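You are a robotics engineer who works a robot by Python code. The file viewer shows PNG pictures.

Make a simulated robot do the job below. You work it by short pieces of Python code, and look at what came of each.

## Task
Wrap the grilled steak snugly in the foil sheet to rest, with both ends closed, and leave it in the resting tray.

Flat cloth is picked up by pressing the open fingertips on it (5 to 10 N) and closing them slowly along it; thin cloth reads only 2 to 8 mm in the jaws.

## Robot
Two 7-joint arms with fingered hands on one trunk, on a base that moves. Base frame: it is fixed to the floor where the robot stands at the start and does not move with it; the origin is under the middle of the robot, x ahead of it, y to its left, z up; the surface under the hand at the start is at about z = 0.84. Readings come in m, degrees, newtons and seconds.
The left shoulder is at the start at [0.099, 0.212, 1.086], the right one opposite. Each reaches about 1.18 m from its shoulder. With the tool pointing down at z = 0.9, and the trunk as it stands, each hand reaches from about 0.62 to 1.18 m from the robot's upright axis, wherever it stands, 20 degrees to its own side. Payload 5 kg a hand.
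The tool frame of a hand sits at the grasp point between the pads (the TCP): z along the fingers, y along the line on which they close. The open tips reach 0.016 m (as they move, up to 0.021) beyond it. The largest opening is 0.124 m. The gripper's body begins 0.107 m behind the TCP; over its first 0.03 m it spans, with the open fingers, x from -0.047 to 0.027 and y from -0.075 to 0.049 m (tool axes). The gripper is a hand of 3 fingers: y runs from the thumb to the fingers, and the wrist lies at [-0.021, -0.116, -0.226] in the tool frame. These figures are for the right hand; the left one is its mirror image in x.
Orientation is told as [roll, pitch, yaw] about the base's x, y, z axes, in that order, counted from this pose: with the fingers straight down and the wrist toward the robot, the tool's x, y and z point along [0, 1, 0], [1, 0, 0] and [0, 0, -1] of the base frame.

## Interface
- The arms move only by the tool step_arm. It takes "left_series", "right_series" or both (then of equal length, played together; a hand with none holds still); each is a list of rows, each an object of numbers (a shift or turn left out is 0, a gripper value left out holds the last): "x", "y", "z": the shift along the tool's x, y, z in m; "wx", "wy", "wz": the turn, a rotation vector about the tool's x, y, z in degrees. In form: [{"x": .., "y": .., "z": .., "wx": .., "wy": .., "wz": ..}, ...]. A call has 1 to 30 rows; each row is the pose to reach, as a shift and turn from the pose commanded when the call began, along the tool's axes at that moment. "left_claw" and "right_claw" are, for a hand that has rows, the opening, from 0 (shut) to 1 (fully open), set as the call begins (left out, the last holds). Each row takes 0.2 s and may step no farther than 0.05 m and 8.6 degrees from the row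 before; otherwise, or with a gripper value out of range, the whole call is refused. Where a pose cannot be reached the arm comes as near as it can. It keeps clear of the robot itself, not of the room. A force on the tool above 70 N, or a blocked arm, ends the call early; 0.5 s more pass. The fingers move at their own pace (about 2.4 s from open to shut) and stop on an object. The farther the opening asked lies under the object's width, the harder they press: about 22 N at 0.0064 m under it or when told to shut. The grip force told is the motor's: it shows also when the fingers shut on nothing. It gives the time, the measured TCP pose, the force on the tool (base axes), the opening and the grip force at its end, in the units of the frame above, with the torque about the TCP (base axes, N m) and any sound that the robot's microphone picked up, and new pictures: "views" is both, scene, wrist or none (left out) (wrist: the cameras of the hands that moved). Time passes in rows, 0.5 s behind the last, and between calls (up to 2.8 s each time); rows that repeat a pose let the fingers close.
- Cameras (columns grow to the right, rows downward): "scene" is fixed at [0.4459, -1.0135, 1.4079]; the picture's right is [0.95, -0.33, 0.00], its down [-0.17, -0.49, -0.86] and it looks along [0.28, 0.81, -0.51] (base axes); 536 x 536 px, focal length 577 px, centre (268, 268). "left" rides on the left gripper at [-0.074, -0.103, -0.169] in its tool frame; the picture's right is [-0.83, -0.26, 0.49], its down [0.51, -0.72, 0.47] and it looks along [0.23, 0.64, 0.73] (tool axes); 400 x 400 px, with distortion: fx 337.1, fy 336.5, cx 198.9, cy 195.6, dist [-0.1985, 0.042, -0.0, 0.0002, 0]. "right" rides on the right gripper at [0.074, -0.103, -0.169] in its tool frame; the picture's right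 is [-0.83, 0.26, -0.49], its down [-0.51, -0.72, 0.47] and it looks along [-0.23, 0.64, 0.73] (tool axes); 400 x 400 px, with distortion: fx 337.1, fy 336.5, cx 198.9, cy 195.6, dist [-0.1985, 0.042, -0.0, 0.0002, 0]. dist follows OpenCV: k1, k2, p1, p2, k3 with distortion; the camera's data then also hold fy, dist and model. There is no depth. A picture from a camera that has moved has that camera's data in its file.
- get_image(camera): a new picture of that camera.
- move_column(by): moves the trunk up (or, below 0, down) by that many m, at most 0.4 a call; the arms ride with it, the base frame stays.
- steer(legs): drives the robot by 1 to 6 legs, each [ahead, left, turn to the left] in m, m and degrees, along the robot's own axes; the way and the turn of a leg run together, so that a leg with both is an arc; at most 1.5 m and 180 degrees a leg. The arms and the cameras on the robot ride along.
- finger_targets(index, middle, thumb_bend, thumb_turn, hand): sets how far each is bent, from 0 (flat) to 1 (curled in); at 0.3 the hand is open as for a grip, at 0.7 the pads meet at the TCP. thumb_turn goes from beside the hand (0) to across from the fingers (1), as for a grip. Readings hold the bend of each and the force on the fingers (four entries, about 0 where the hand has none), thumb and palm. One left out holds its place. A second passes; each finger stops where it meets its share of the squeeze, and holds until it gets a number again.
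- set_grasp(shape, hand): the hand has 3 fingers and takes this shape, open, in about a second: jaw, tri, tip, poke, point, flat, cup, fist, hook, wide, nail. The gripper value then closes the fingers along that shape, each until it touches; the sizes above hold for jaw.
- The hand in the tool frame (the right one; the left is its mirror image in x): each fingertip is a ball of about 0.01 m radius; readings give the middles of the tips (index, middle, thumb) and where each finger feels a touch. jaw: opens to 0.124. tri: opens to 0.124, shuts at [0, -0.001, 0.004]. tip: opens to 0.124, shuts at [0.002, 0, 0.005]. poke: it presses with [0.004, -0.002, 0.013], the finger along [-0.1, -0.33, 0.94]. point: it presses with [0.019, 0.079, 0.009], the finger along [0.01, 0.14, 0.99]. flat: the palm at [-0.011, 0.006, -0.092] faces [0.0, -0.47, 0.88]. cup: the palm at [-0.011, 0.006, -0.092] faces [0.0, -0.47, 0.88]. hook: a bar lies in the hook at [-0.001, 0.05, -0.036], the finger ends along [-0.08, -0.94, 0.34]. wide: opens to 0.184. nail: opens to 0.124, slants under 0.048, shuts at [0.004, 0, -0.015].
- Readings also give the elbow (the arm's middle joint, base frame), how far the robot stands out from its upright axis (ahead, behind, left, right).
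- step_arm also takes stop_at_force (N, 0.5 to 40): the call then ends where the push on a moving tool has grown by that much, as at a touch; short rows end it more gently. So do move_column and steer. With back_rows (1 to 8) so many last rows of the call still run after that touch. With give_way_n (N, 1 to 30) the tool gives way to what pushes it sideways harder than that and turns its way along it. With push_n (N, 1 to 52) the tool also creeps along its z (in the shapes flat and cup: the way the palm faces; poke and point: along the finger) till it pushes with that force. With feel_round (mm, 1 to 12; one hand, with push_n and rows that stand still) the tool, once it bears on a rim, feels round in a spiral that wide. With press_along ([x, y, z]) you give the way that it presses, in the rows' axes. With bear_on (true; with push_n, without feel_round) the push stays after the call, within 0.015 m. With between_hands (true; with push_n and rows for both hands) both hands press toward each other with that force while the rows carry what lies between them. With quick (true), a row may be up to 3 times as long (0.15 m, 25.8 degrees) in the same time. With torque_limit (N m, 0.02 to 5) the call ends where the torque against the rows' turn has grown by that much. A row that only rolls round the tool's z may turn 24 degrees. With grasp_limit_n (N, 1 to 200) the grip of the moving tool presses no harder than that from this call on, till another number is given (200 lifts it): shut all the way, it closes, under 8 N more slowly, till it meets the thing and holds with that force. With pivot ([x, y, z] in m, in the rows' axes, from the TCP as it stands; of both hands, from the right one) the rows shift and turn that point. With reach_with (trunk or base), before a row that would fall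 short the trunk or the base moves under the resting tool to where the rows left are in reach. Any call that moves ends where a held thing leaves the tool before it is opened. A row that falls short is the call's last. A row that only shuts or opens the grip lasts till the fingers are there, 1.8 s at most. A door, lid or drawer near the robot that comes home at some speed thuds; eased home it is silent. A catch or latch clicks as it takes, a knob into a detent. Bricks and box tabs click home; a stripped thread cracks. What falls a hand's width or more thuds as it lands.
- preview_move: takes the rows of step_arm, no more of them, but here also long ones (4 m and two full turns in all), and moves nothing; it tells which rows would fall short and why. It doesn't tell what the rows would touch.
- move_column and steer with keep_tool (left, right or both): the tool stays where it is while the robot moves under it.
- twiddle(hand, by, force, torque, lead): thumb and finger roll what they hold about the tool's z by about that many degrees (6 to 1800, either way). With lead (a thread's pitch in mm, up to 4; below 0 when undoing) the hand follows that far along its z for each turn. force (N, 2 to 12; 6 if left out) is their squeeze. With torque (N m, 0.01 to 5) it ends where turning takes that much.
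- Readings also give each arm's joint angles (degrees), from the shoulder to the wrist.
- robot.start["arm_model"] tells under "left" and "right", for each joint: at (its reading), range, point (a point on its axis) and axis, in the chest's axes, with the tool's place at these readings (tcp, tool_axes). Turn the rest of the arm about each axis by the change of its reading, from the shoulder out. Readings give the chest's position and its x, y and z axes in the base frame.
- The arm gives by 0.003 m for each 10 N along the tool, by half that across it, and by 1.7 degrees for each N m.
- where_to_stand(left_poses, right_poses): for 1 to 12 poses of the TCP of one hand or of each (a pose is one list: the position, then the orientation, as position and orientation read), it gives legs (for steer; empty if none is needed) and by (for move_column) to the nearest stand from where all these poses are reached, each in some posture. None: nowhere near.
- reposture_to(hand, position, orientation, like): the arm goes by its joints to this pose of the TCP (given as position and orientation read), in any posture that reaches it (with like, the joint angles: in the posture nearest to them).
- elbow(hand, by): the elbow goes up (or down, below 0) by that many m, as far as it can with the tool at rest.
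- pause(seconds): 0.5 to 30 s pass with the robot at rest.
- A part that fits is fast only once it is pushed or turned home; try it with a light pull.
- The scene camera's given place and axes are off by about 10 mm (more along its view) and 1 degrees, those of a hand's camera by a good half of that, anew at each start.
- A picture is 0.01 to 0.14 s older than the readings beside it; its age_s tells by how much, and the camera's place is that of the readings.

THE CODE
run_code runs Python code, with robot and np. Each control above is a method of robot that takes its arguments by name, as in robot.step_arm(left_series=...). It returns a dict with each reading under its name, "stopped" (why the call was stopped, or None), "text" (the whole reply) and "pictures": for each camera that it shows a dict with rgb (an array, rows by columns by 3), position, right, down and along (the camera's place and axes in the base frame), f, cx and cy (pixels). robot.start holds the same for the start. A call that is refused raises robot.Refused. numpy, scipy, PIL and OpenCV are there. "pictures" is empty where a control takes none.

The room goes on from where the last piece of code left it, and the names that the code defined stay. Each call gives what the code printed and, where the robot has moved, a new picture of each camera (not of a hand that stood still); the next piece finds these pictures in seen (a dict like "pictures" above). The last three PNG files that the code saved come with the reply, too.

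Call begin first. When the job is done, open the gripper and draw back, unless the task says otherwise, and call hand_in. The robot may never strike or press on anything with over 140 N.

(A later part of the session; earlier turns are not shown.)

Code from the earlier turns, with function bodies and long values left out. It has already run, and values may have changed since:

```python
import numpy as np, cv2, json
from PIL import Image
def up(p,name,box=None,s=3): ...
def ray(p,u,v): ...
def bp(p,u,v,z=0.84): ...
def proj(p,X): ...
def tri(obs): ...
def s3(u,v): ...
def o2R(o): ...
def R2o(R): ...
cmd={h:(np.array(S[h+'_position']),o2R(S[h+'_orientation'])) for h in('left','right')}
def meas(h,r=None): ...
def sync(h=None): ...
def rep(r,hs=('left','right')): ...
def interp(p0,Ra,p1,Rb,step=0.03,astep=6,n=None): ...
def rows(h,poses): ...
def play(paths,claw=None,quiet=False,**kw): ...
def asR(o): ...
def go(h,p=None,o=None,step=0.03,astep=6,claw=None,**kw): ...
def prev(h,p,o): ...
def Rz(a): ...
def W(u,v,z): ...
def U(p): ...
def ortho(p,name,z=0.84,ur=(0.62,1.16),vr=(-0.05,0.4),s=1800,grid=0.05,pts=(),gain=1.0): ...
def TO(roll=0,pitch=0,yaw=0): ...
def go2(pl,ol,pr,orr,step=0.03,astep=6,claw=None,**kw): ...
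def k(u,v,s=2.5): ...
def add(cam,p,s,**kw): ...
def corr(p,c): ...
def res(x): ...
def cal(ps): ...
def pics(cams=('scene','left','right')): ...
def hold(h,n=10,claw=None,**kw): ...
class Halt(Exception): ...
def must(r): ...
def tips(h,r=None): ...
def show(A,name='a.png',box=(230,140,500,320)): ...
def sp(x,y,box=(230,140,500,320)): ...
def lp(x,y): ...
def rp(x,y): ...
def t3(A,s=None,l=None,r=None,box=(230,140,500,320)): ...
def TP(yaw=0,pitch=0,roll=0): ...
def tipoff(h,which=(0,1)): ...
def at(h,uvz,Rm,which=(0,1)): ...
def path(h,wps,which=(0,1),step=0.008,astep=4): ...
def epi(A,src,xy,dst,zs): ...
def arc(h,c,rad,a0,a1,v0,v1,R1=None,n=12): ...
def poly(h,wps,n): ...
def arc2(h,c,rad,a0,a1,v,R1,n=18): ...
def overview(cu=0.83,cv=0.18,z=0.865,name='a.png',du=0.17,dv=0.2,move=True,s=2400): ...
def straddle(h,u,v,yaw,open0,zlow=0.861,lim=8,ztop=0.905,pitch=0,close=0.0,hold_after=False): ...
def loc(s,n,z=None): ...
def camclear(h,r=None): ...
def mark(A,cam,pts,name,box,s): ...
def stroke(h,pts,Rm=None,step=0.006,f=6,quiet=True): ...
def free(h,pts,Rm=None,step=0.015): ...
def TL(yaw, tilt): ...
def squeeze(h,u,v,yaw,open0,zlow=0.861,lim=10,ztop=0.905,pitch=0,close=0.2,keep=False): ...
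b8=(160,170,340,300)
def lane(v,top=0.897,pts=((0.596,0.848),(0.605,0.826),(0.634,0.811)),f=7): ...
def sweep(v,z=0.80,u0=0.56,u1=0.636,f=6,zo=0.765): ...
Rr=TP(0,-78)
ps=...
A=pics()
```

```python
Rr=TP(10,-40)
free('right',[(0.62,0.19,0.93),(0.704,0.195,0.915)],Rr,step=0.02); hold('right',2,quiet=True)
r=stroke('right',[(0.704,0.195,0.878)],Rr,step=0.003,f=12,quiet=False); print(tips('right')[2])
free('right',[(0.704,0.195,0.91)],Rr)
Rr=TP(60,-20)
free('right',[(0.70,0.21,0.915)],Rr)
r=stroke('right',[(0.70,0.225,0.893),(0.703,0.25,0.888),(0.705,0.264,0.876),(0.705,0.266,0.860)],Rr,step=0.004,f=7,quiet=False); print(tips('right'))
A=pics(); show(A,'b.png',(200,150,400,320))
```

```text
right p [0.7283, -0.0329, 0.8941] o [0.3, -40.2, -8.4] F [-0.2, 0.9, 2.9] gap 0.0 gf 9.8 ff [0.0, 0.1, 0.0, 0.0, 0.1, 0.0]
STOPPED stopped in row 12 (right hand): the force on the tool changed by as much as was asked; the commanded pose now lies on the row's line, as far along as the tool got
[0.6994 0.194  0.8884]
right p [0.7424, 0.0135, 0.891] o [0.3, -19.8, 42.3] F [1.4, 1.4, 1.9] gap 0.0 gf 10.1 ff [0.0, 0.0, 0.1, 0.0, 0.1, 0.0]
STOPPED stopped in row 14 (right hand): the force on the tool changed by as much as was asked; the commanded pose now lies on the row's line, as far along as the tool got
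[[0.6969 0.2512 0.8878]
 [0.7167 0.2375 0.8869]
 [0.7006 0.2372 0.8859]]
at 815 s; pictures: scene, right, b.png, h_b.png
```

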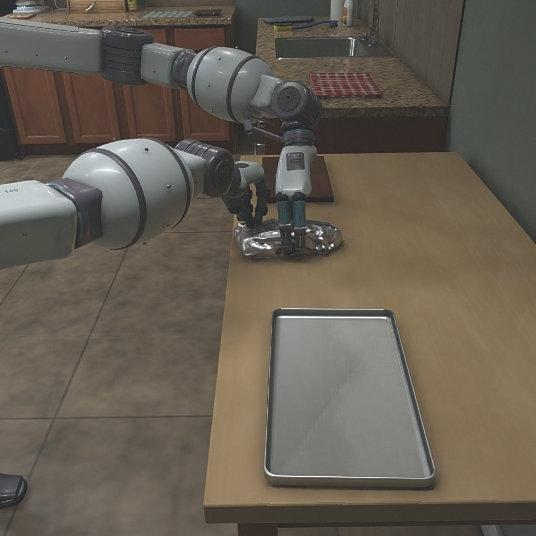

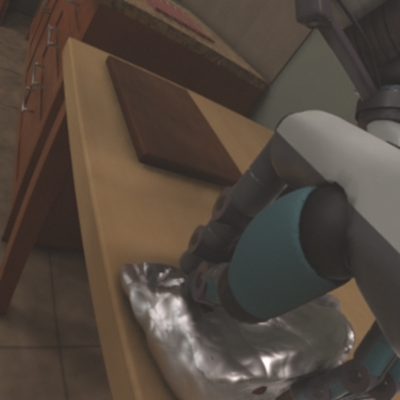

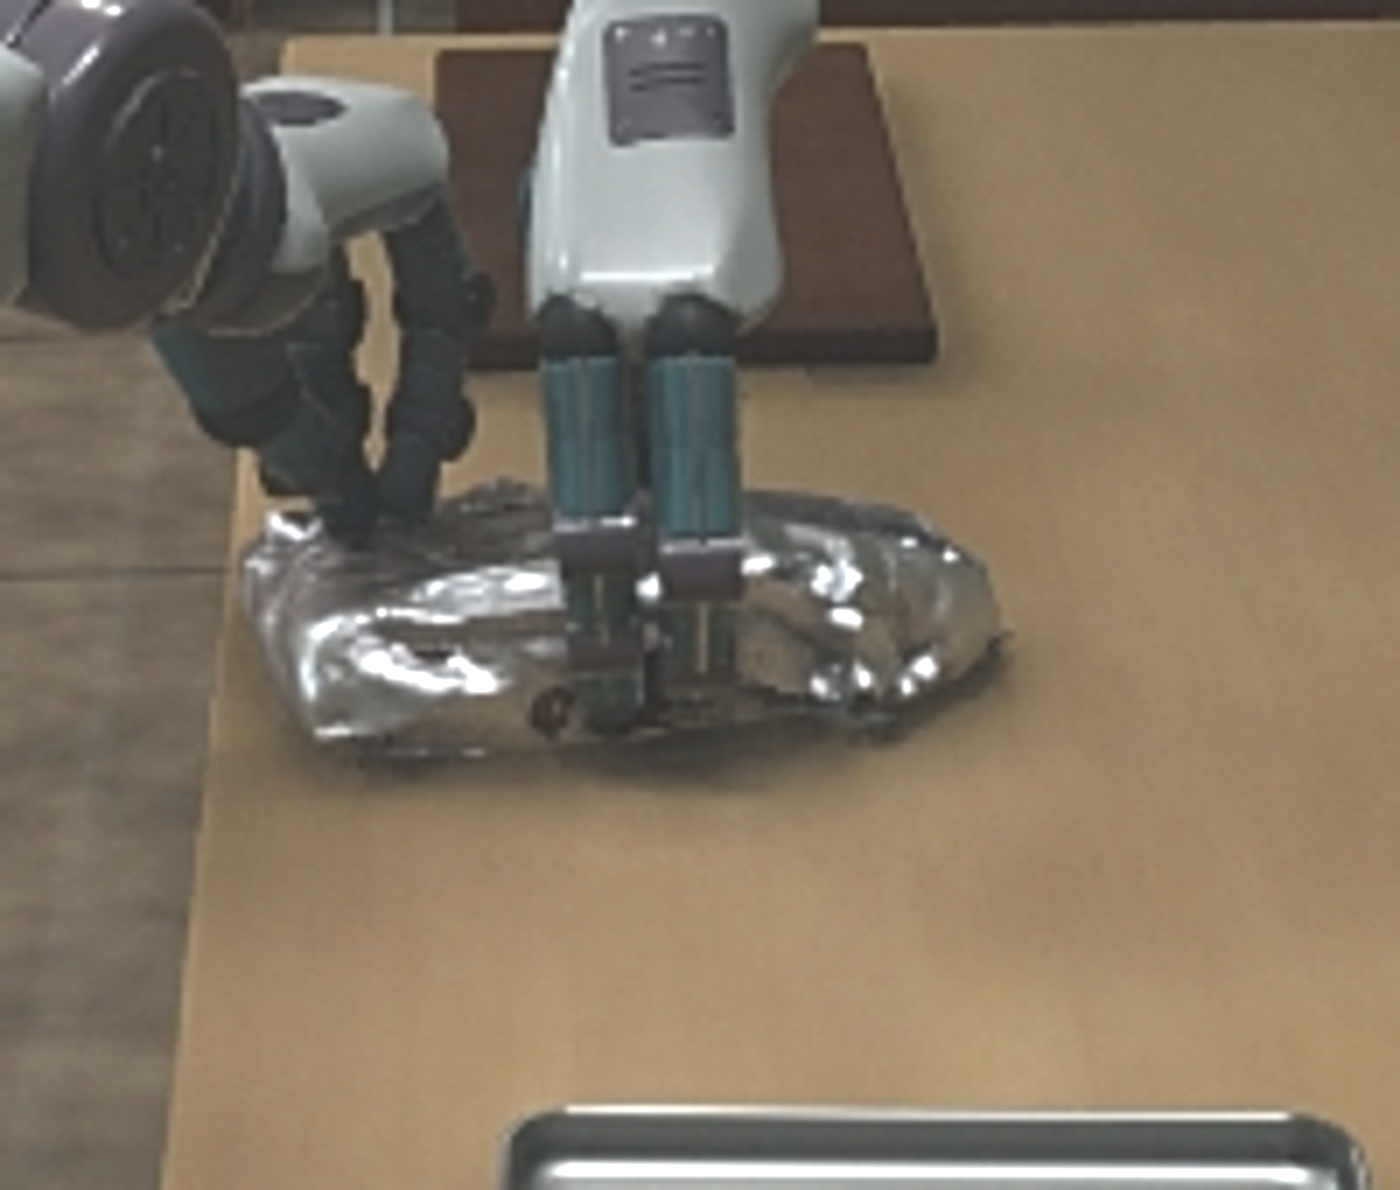

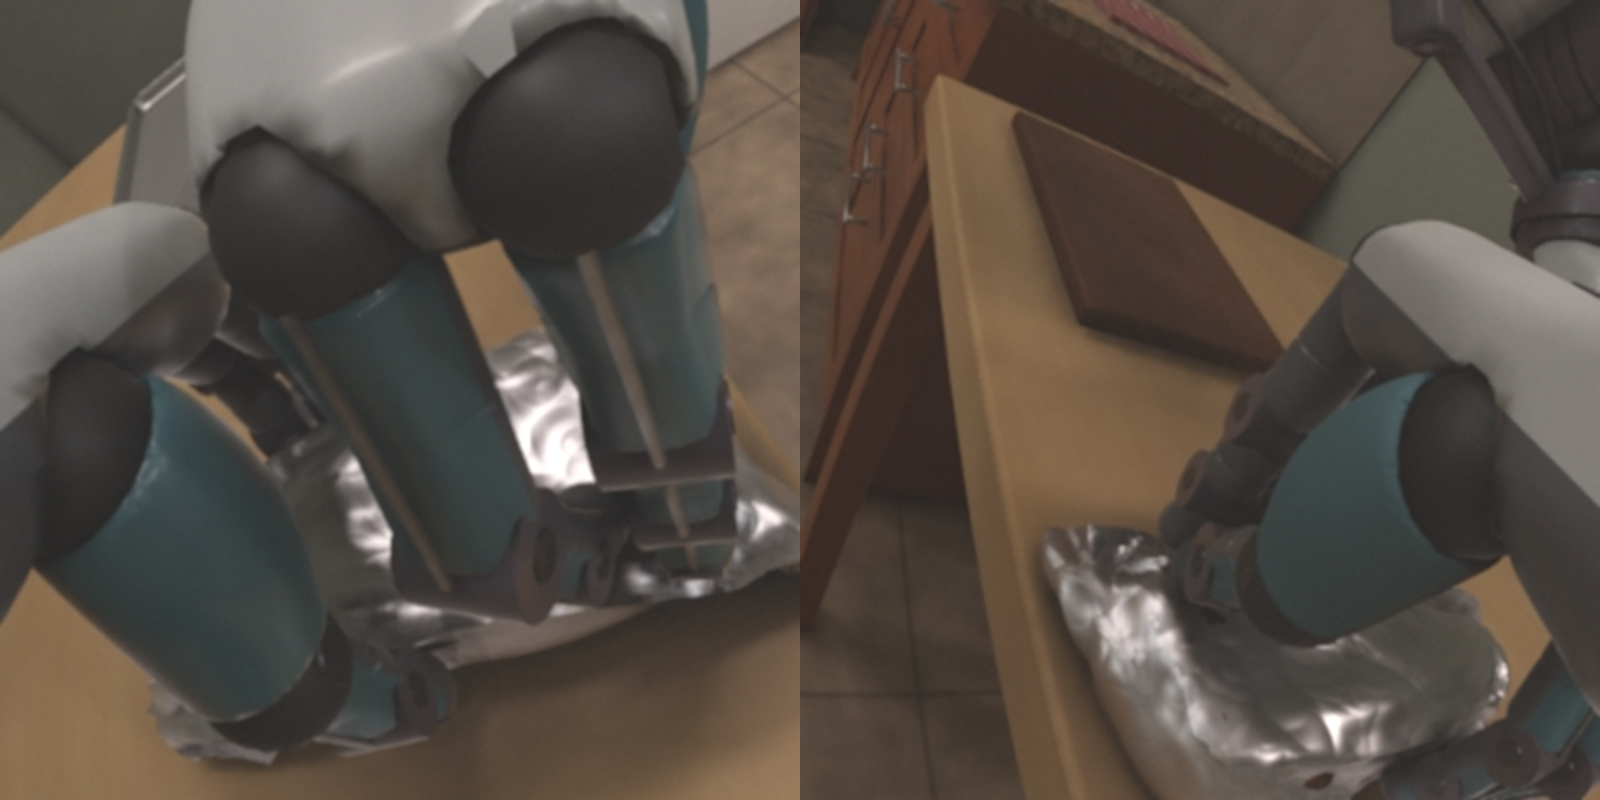

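```python
free('right',[(0.70,0.235,0.92),(0.66,0.10,0.96)],Rr,step=0.012)
hold('left',4,claw=0.85,quiet=True)
must(go('left',W(0.778,0.202,0.94),step=0.008,quiet=True))
def ov(cu,cv,dvh=0.13,du=0.15,dv=0.11,z=0.865,zz=1.03,back=0.07,s=2600):
    must(go2(W(cu-back,cv+dvh,zz),TP(-5,12),W(cu-back,cv-dvh,zz),TP(5,12),quiet=True))
    A=pics()
    ims=[ortho(A[h],None,z,(cu-du,cu+du),(cv-dv,cv+dv),s=s,grid=0.02) for h in('left','right')]
    Image.fromarray(np.hstack(ims)).save('a.png');return A
A=ov(0.775,0.205)
show(A,'b.png',(200,150,400,320))
```

```text
at 828 s; pictures: scene, right, left, a.png, b.png, h_b.png
```

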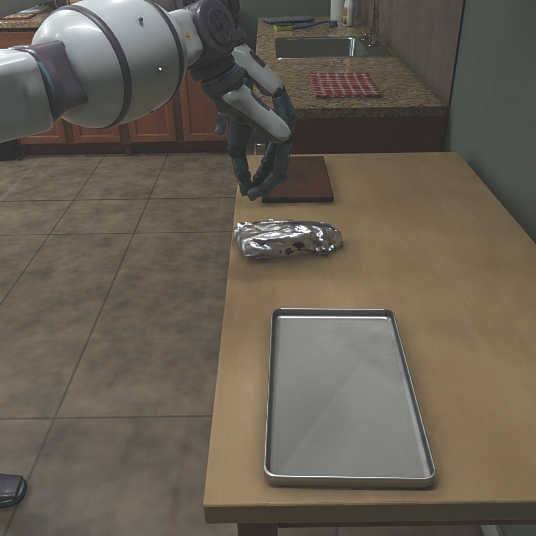

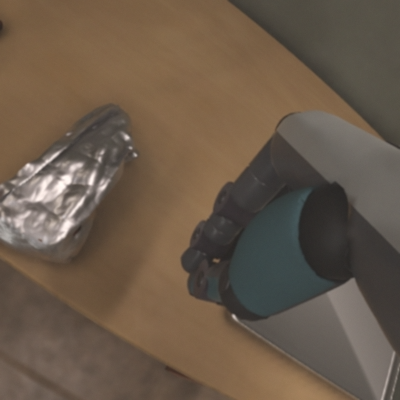

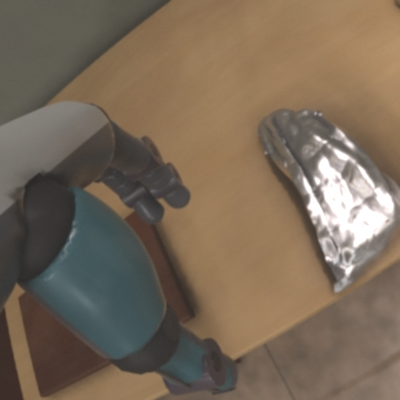

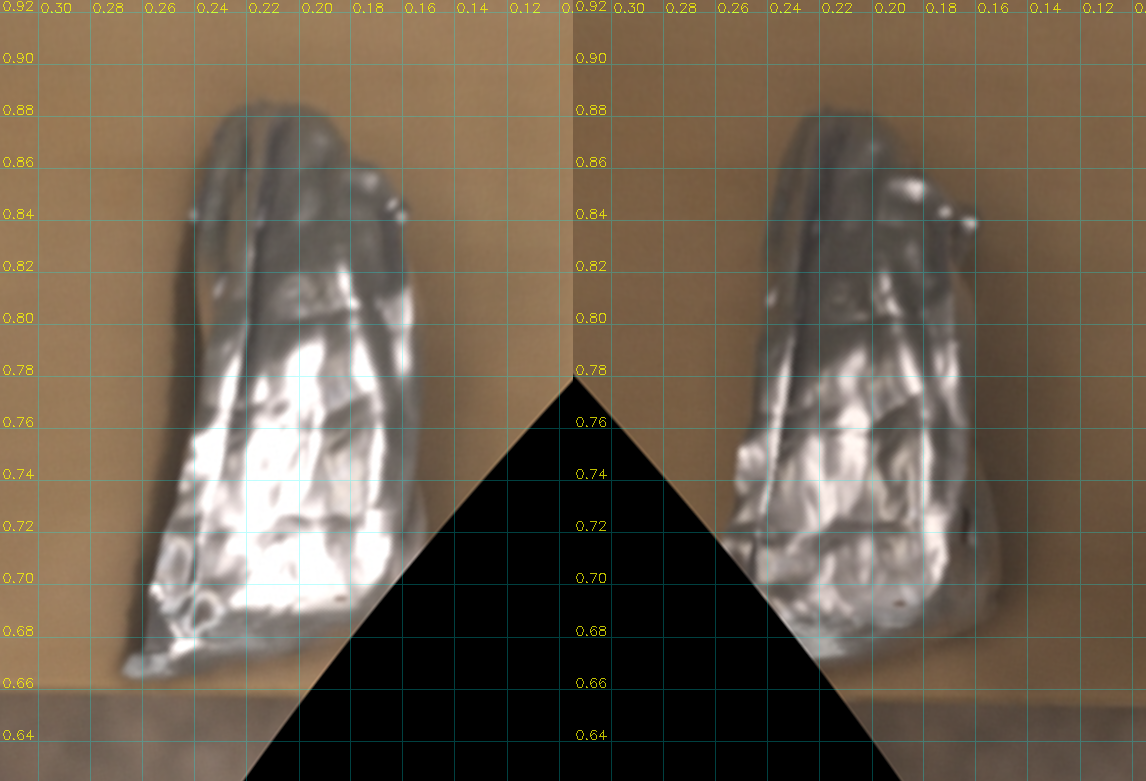

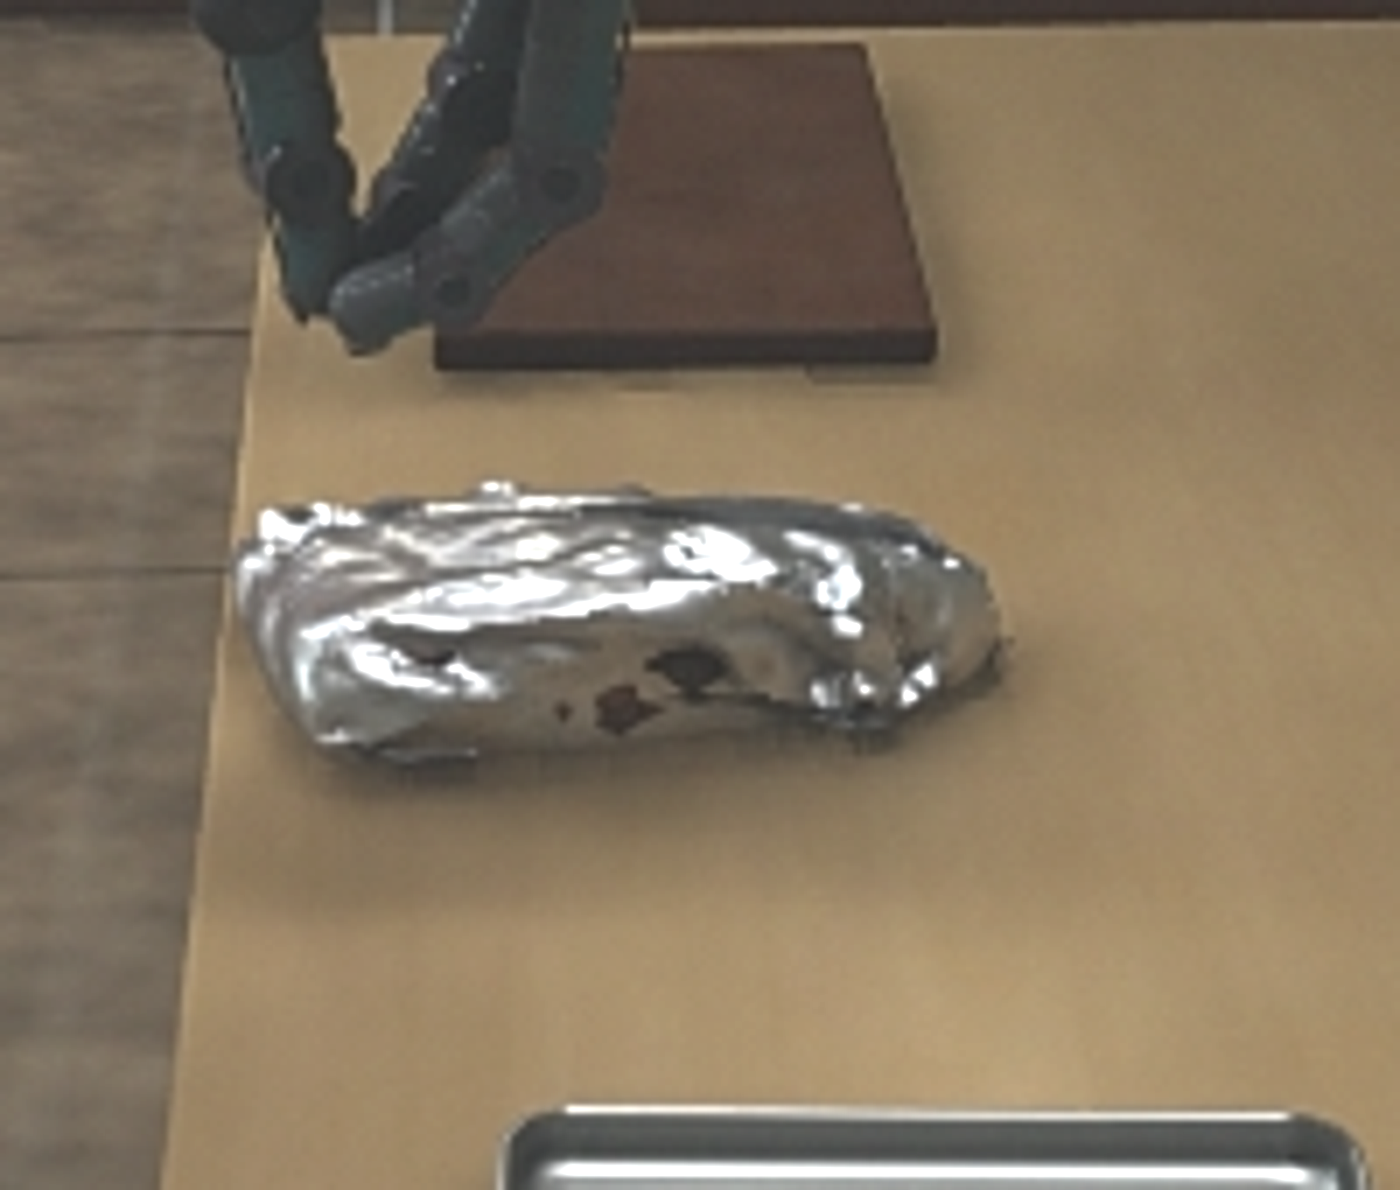

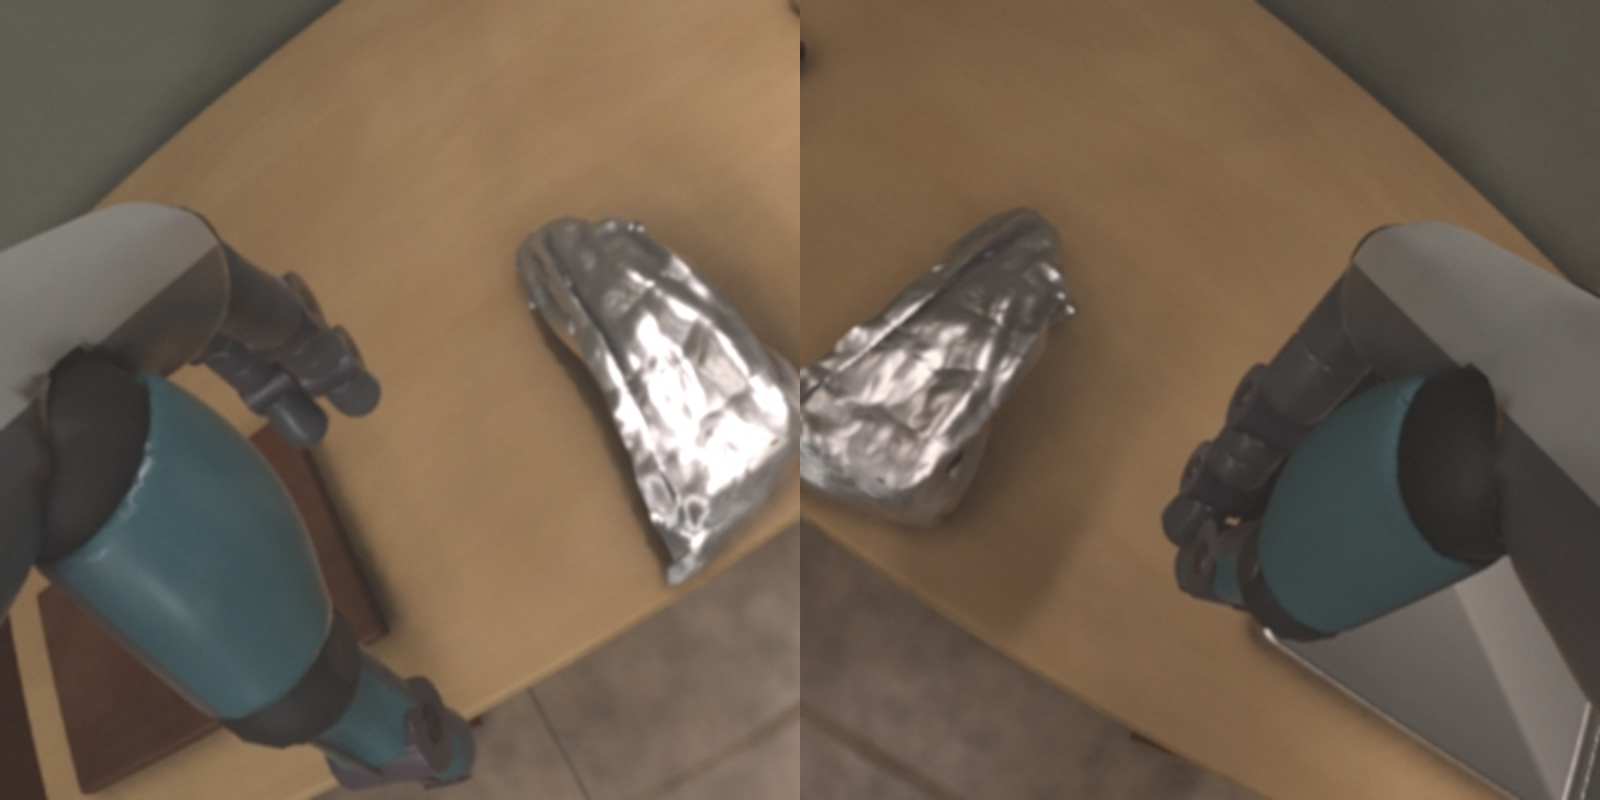

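```python
def look(h,target,Rm,dist=0.22,px=(100,200)):
    "place the hand so that target (uvz) appears at pixel px of its camera"
    sx=1 if h=='right' else -1
    c=np.array([0.074*sx,-0.103,-0.169]); 
    rt=np.array([-0.83,0.26*sx,-0.49*sx]);dn=np.array([-0.51*sx,-0.72,0.47]);al=np.array([-0.23*sx,0.64,0.73])
    d=al+rt*(px[0]-199)/337+dn*(px[1]-196)/337;d/=np.linalg.norm(d)
    p=W(*target)-Rm@(c+d*dist)
    print('tcp',U(p),'cam',U(p+Rm@c));return p
pr=look('right',(0.775,0.17,0.858),TP(70,-10),0.2,(95,200))
pl=look('left',(0.765,0.245,0.858),TP(-70,-10),0.2,(305,200))
```

```text
tcp [0.8472 0.1409 0.8584] cam [0.733  0.0433 1.0069]
tcp [0.8383 0.2741 0.8587] cam [0.724  0.3716 1.0073]
at 828 s; pictures: none, as the robot has not moved
```

```python
must(go2(W(0.80,0.36,0.95),TP(-80,-20),W(0.80,0.05,0.95),TP(80,-20),quiet=True))
must(go2(W(0.83,0.32,0.90),TP(-85,-22),W(0.83,0.09,0.90),TP(85,-22),quiet=True))
A=pics()
def zoom(A,pt,half=95,name='z.png',hs=('left','right'),gain=1.25):
    ims=[]
    for h in hs:
        q=proj(A[h],np.array([W(*pt)]))[0]
        x,y=int(q[0]),int(q[1])
        im=Image.fromarray(A[h]['rgb']).crop((x-half,y-half,x+half,y+half)).resize((900,900),Image.BICUBIC)
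        ims.append(np.clip(np.asarray(im)*gain,0,255).astype(np.uint8))
    Image.fromarray(np.hstack(ims)).save(name)
zoom(A,(0.775,0.205,0.86),half=125)
```

```text
at 834 s; pictures: scene, right, left, z.png
```

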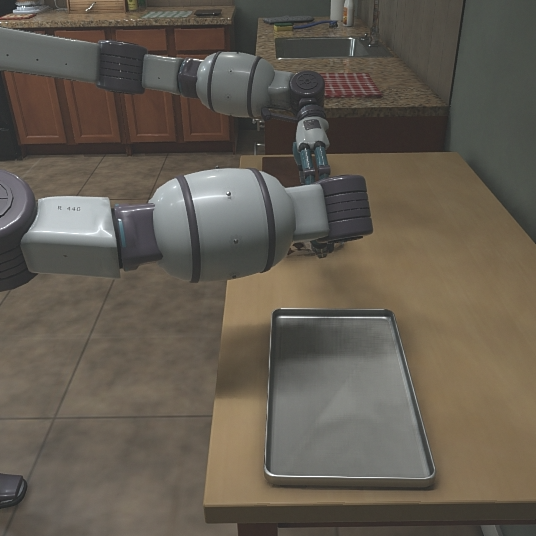

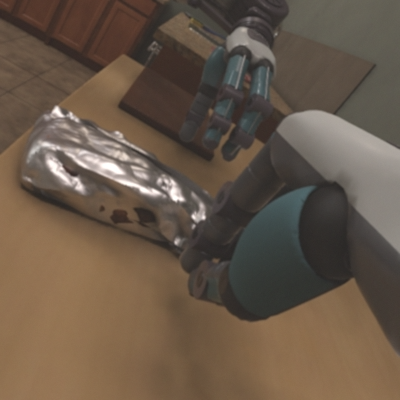

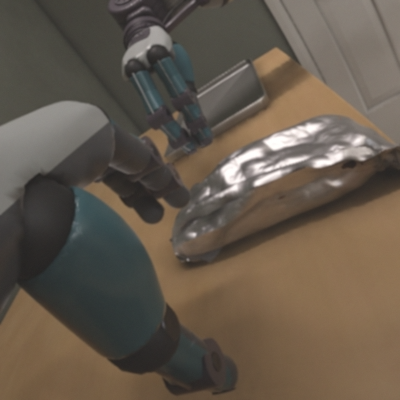

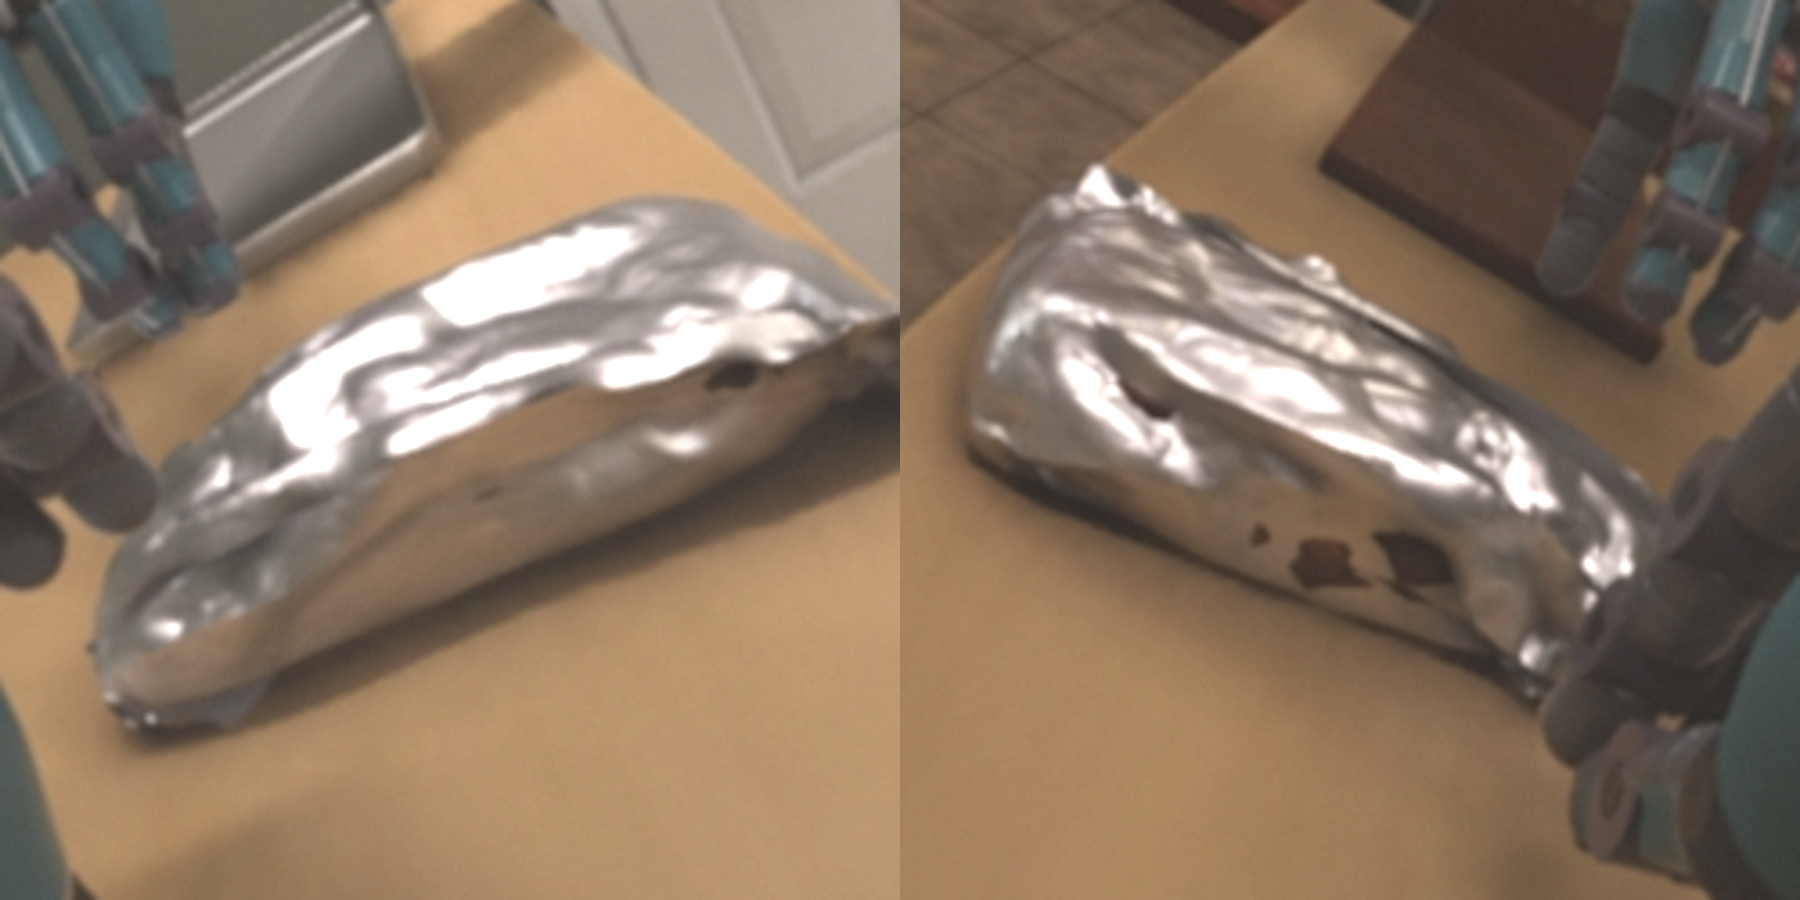

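```python
must(go('left',W(0.76,0.44,1.0),TP(-40,0),quiet=True))
must(go('right',W(0.75,0.17,0.95),TP(90,0),claw=0.75,quiet=True))
squeeze('right',0.752,0.204,90,0.75,lim=6,ztop=0.91,close=0.4,zlow=0.862)
squeeze('right',0.712,0.207,90,0.84,lim=6,ztop=0.91,close=0.4,zlow=0.862)
must(go('right',W(0.70,0.07,0.99),TP(30,5),quiet=True))
A=ov(0.775,0.205,back=0.09)
show(A,'b.png',(200,150,400,320))
```

```text
right p [0.7787, -0.0395, 0.8587] o [0.1, -0.2, 71.5] F [-0.3, -0.5, -0.4] gap 0.0787 gf 5.7 ff [1.3, 0.5, 0.0, 0.1, 0.6, 0.1]
[0.7454 0.2526 0.7689 0.2494 0.752  0.1507]
right p [0.7427, -0.0255, 0.8597] o [0.0, 0.1, 72.1] F [-0.7, -0.6, 1.5] gap 0.0826 gf 6.0 ff [0.3, 0.2, 0.1, 0.1, 0.5, 0.1]
[0.7065 0.2555 0.7301 0.2543 0.7142 0.152 ]
at 863 s; pictures: scene, right, left, a.png, b.png, h_b.png
```

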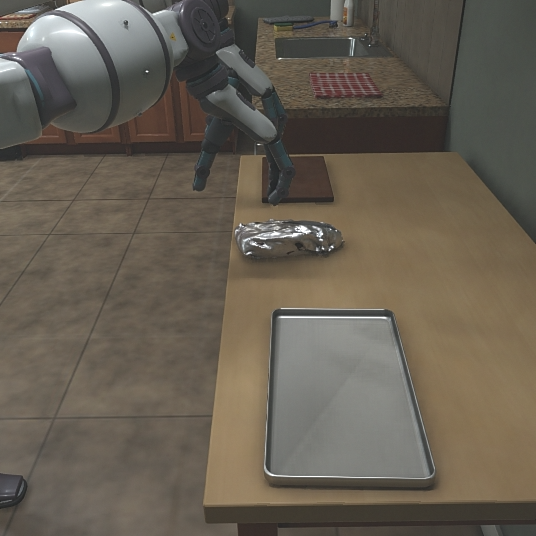

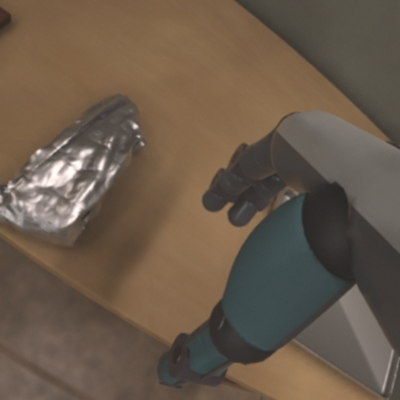

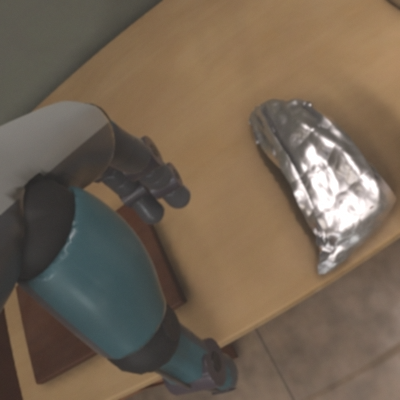

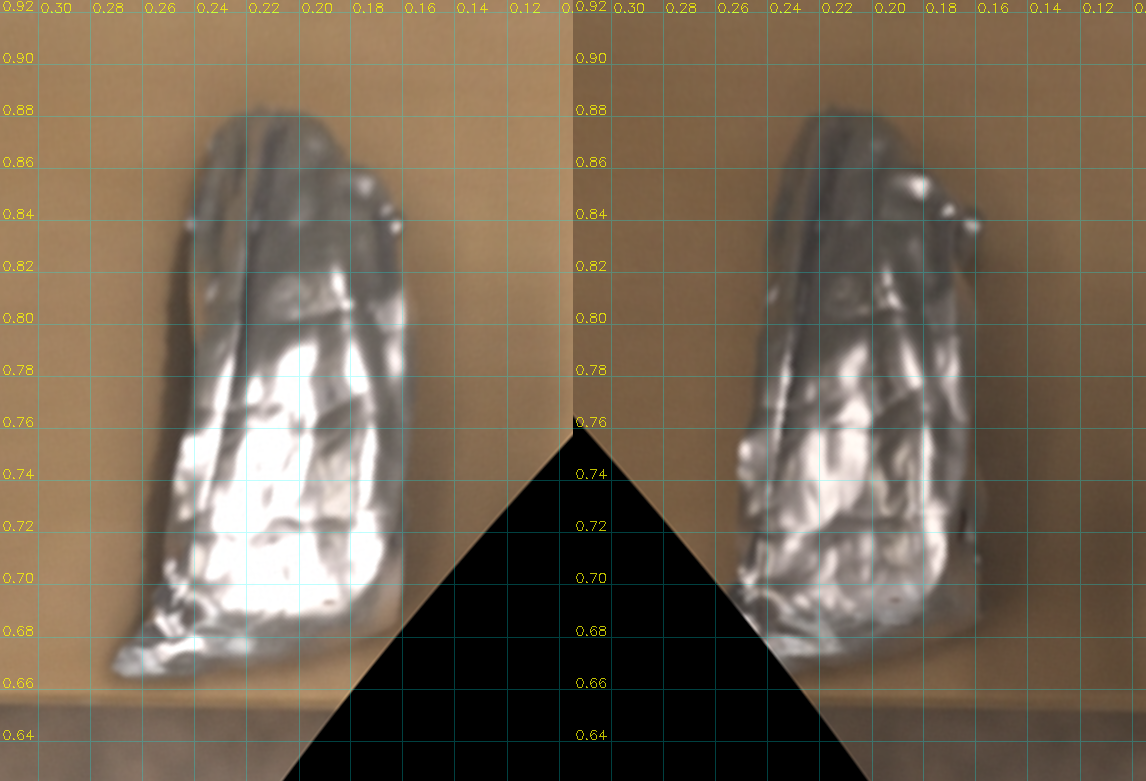

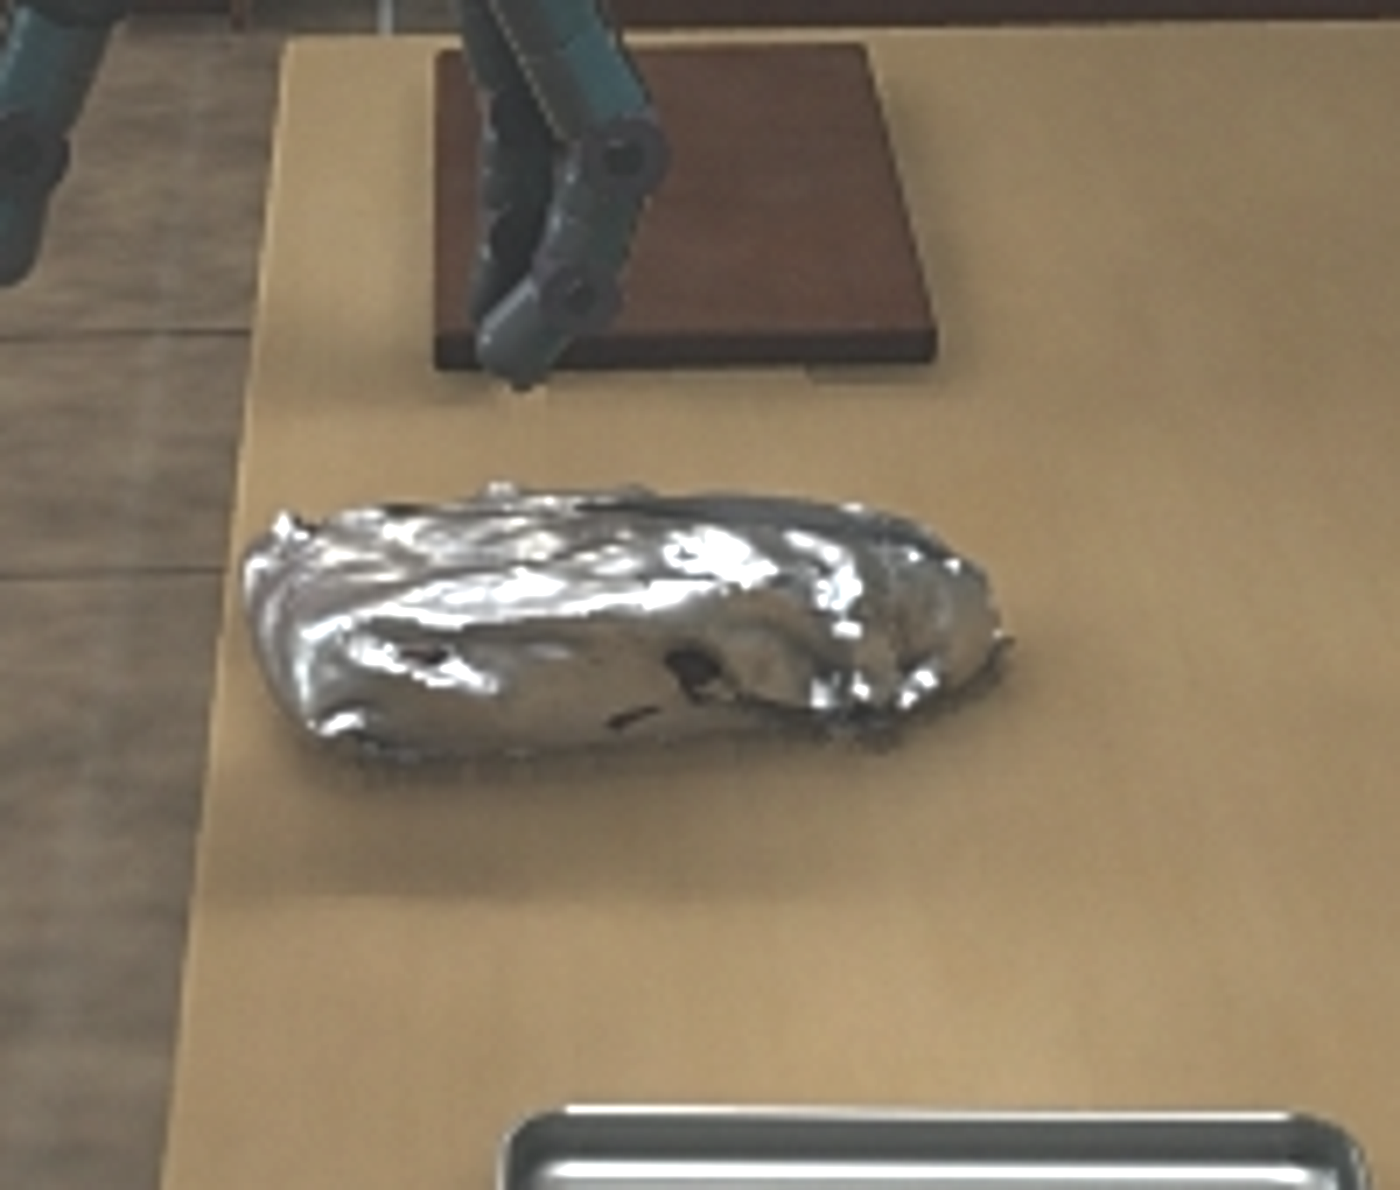

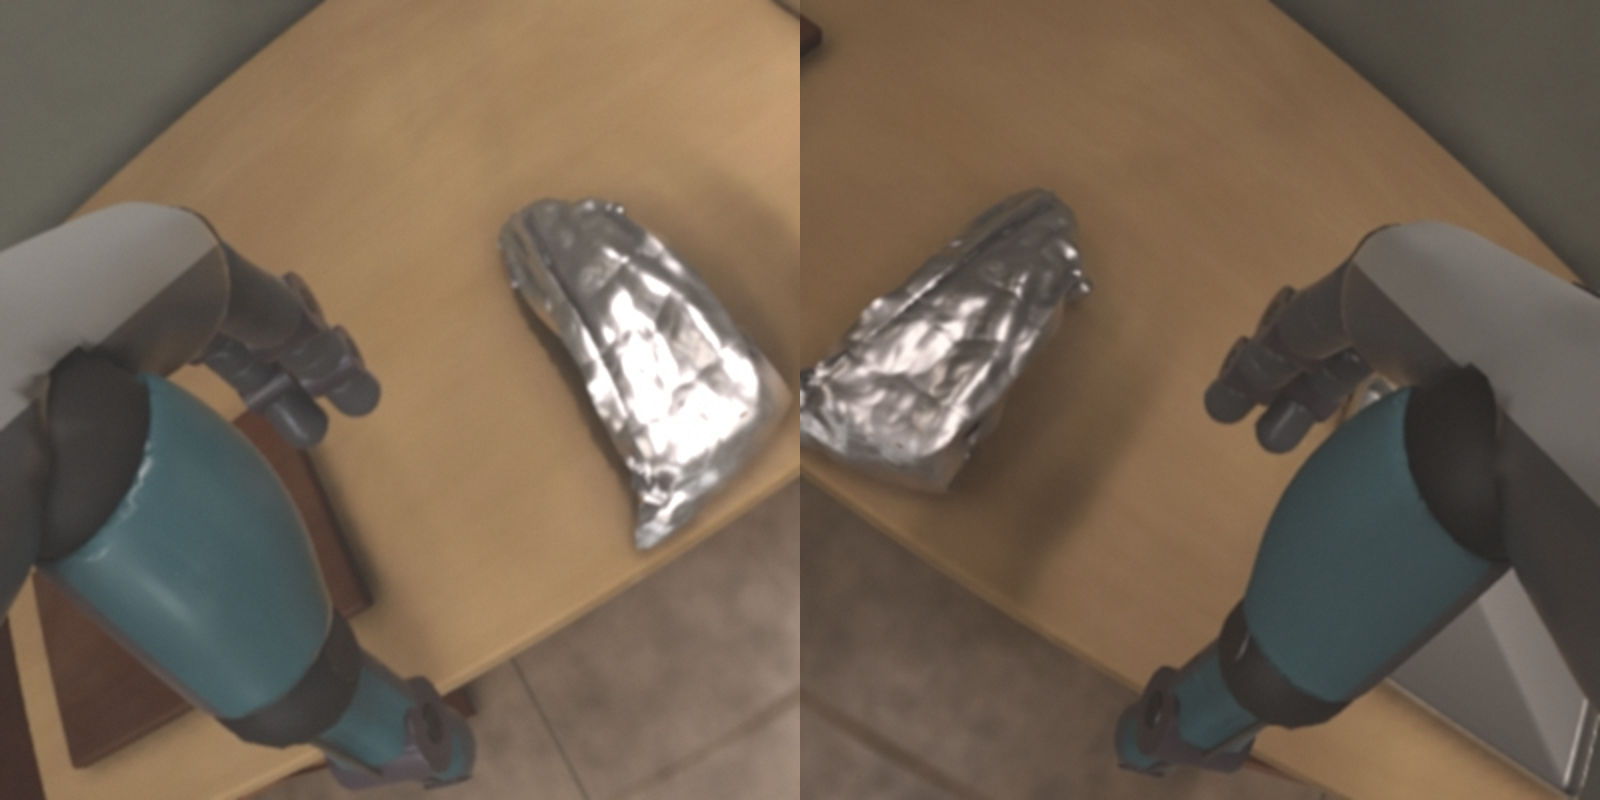

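```python
Rl=TP(-80,-10)
must(go2(W(0.80,0.25,0.95),Rl,W(0.56,0.12,0.97),TP(5,-30),claw={'left':0.0,'right':0.0},quiet=True))
hold('left',6,quiet=True)
def pat(h,u,v,Rm,f=5,zt=0.905,zl=0.874,stay=False):
    free(h,[(u,v,zt)],Rm)
    r=play({h:interp(*cmd[h],W(u,v,zl),Rm,0.003,4)},stop_at_force=f,quiet=True) if False else stroke(h,[(u,v,zl)],Rm,step=0.003,f=f)
    print('tip z',tips(h)[:,2])
    if not stay: free(h,[(u,v,zt)],Rm)
pat('left',0.835,0.208,Rl)
pat('left',0.795,0.204,Rl)
pat('left',0.755,0.203,Rl,stay=True)
r=go('left',cmd['left'][0]-[0,0,0.0012]); 
Rr=TP(0,-45)
free('right',[(0.60,0.278,0.90),(0.635,0.278,0.866)],Rr)
r=stroke('right',[(0.665,0.278,0.864),(0.70,0.277,0.864)],Rr,step=0.004,f=5,quiet=False); print(tips('right'))
A=pics(); show(A,'b.png',(200,150,400,320))
```

```text
left p [0.8609, -0.0614, 0.8868] o [0.5, -10.7, -97.8] F [0.3, 0.1, 1.3] gap 0.0 gf 22.1 ff [0.1, 0.1, 0.0, 0.0, 0.0, 0.1]
STOPPED stopped in row 11 (left hand): the force on the tool changed by as much as was asked; the commanded pose now lies on the row's line, as far along as the tool got
tip z [0.8829 0.8843 0.8855]
left p [0.8197, -0.0507, 0.8871] o [-0.1, -9.8, -98.3] F [0.7, 0.0, 2.3] gap 0.0 gf 21.8 ff [0.0, 0.0, 0.0, 0.0, 0.0, 0.0]
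STOPPED stopped in row 9 (left hand): the force on the tool changed by as much as was asked; the commanded pose now lies on the row's line, as far along as the tool got
tip z [0.8834 0.884  0.8864]
left p [0.7808, -0.0403, 0.8904] o [0.0, -9.9, -98.0] F [-0.4, -0.4, -0.1] gap 0.0 gf 22.2 ff [0.1, 0.1, 0.1, 0.0, 0.0, 0.1]
STOPPED stopped in row 8 (left hand): the force on the tool changed by as much as was asked; the commanded pose now lies on the row's line, as far along as the tool got
tip z [0.8871 0.8869 0.89  ]
left p [0.7808, -0.0409, 0.8914] o [0.0, -9.9, -98.1] F [0.1, -0.6, 2.6] gap 0.0 gf 22.2 ff [0.0, 0.1, 0.1, 0.0, 0.0, 0.0]
right p [0.7519, 0.0459, 0.8624] o [0.0, -45.4, -18.3] F [-0.2, 0.1, -1.0] gap 0.0 gf 6.5 ff [0.1, 0.0, 0.1, 0.1, 0.1, 0.1]
[[0.707  0.2848 0.8617]
 [0.7055 0.2603 0.861 ]
 [0.6964 0.2759 0.8537]]
at 889 s; pictures: scene, right, left, b.png, h_b.png
```

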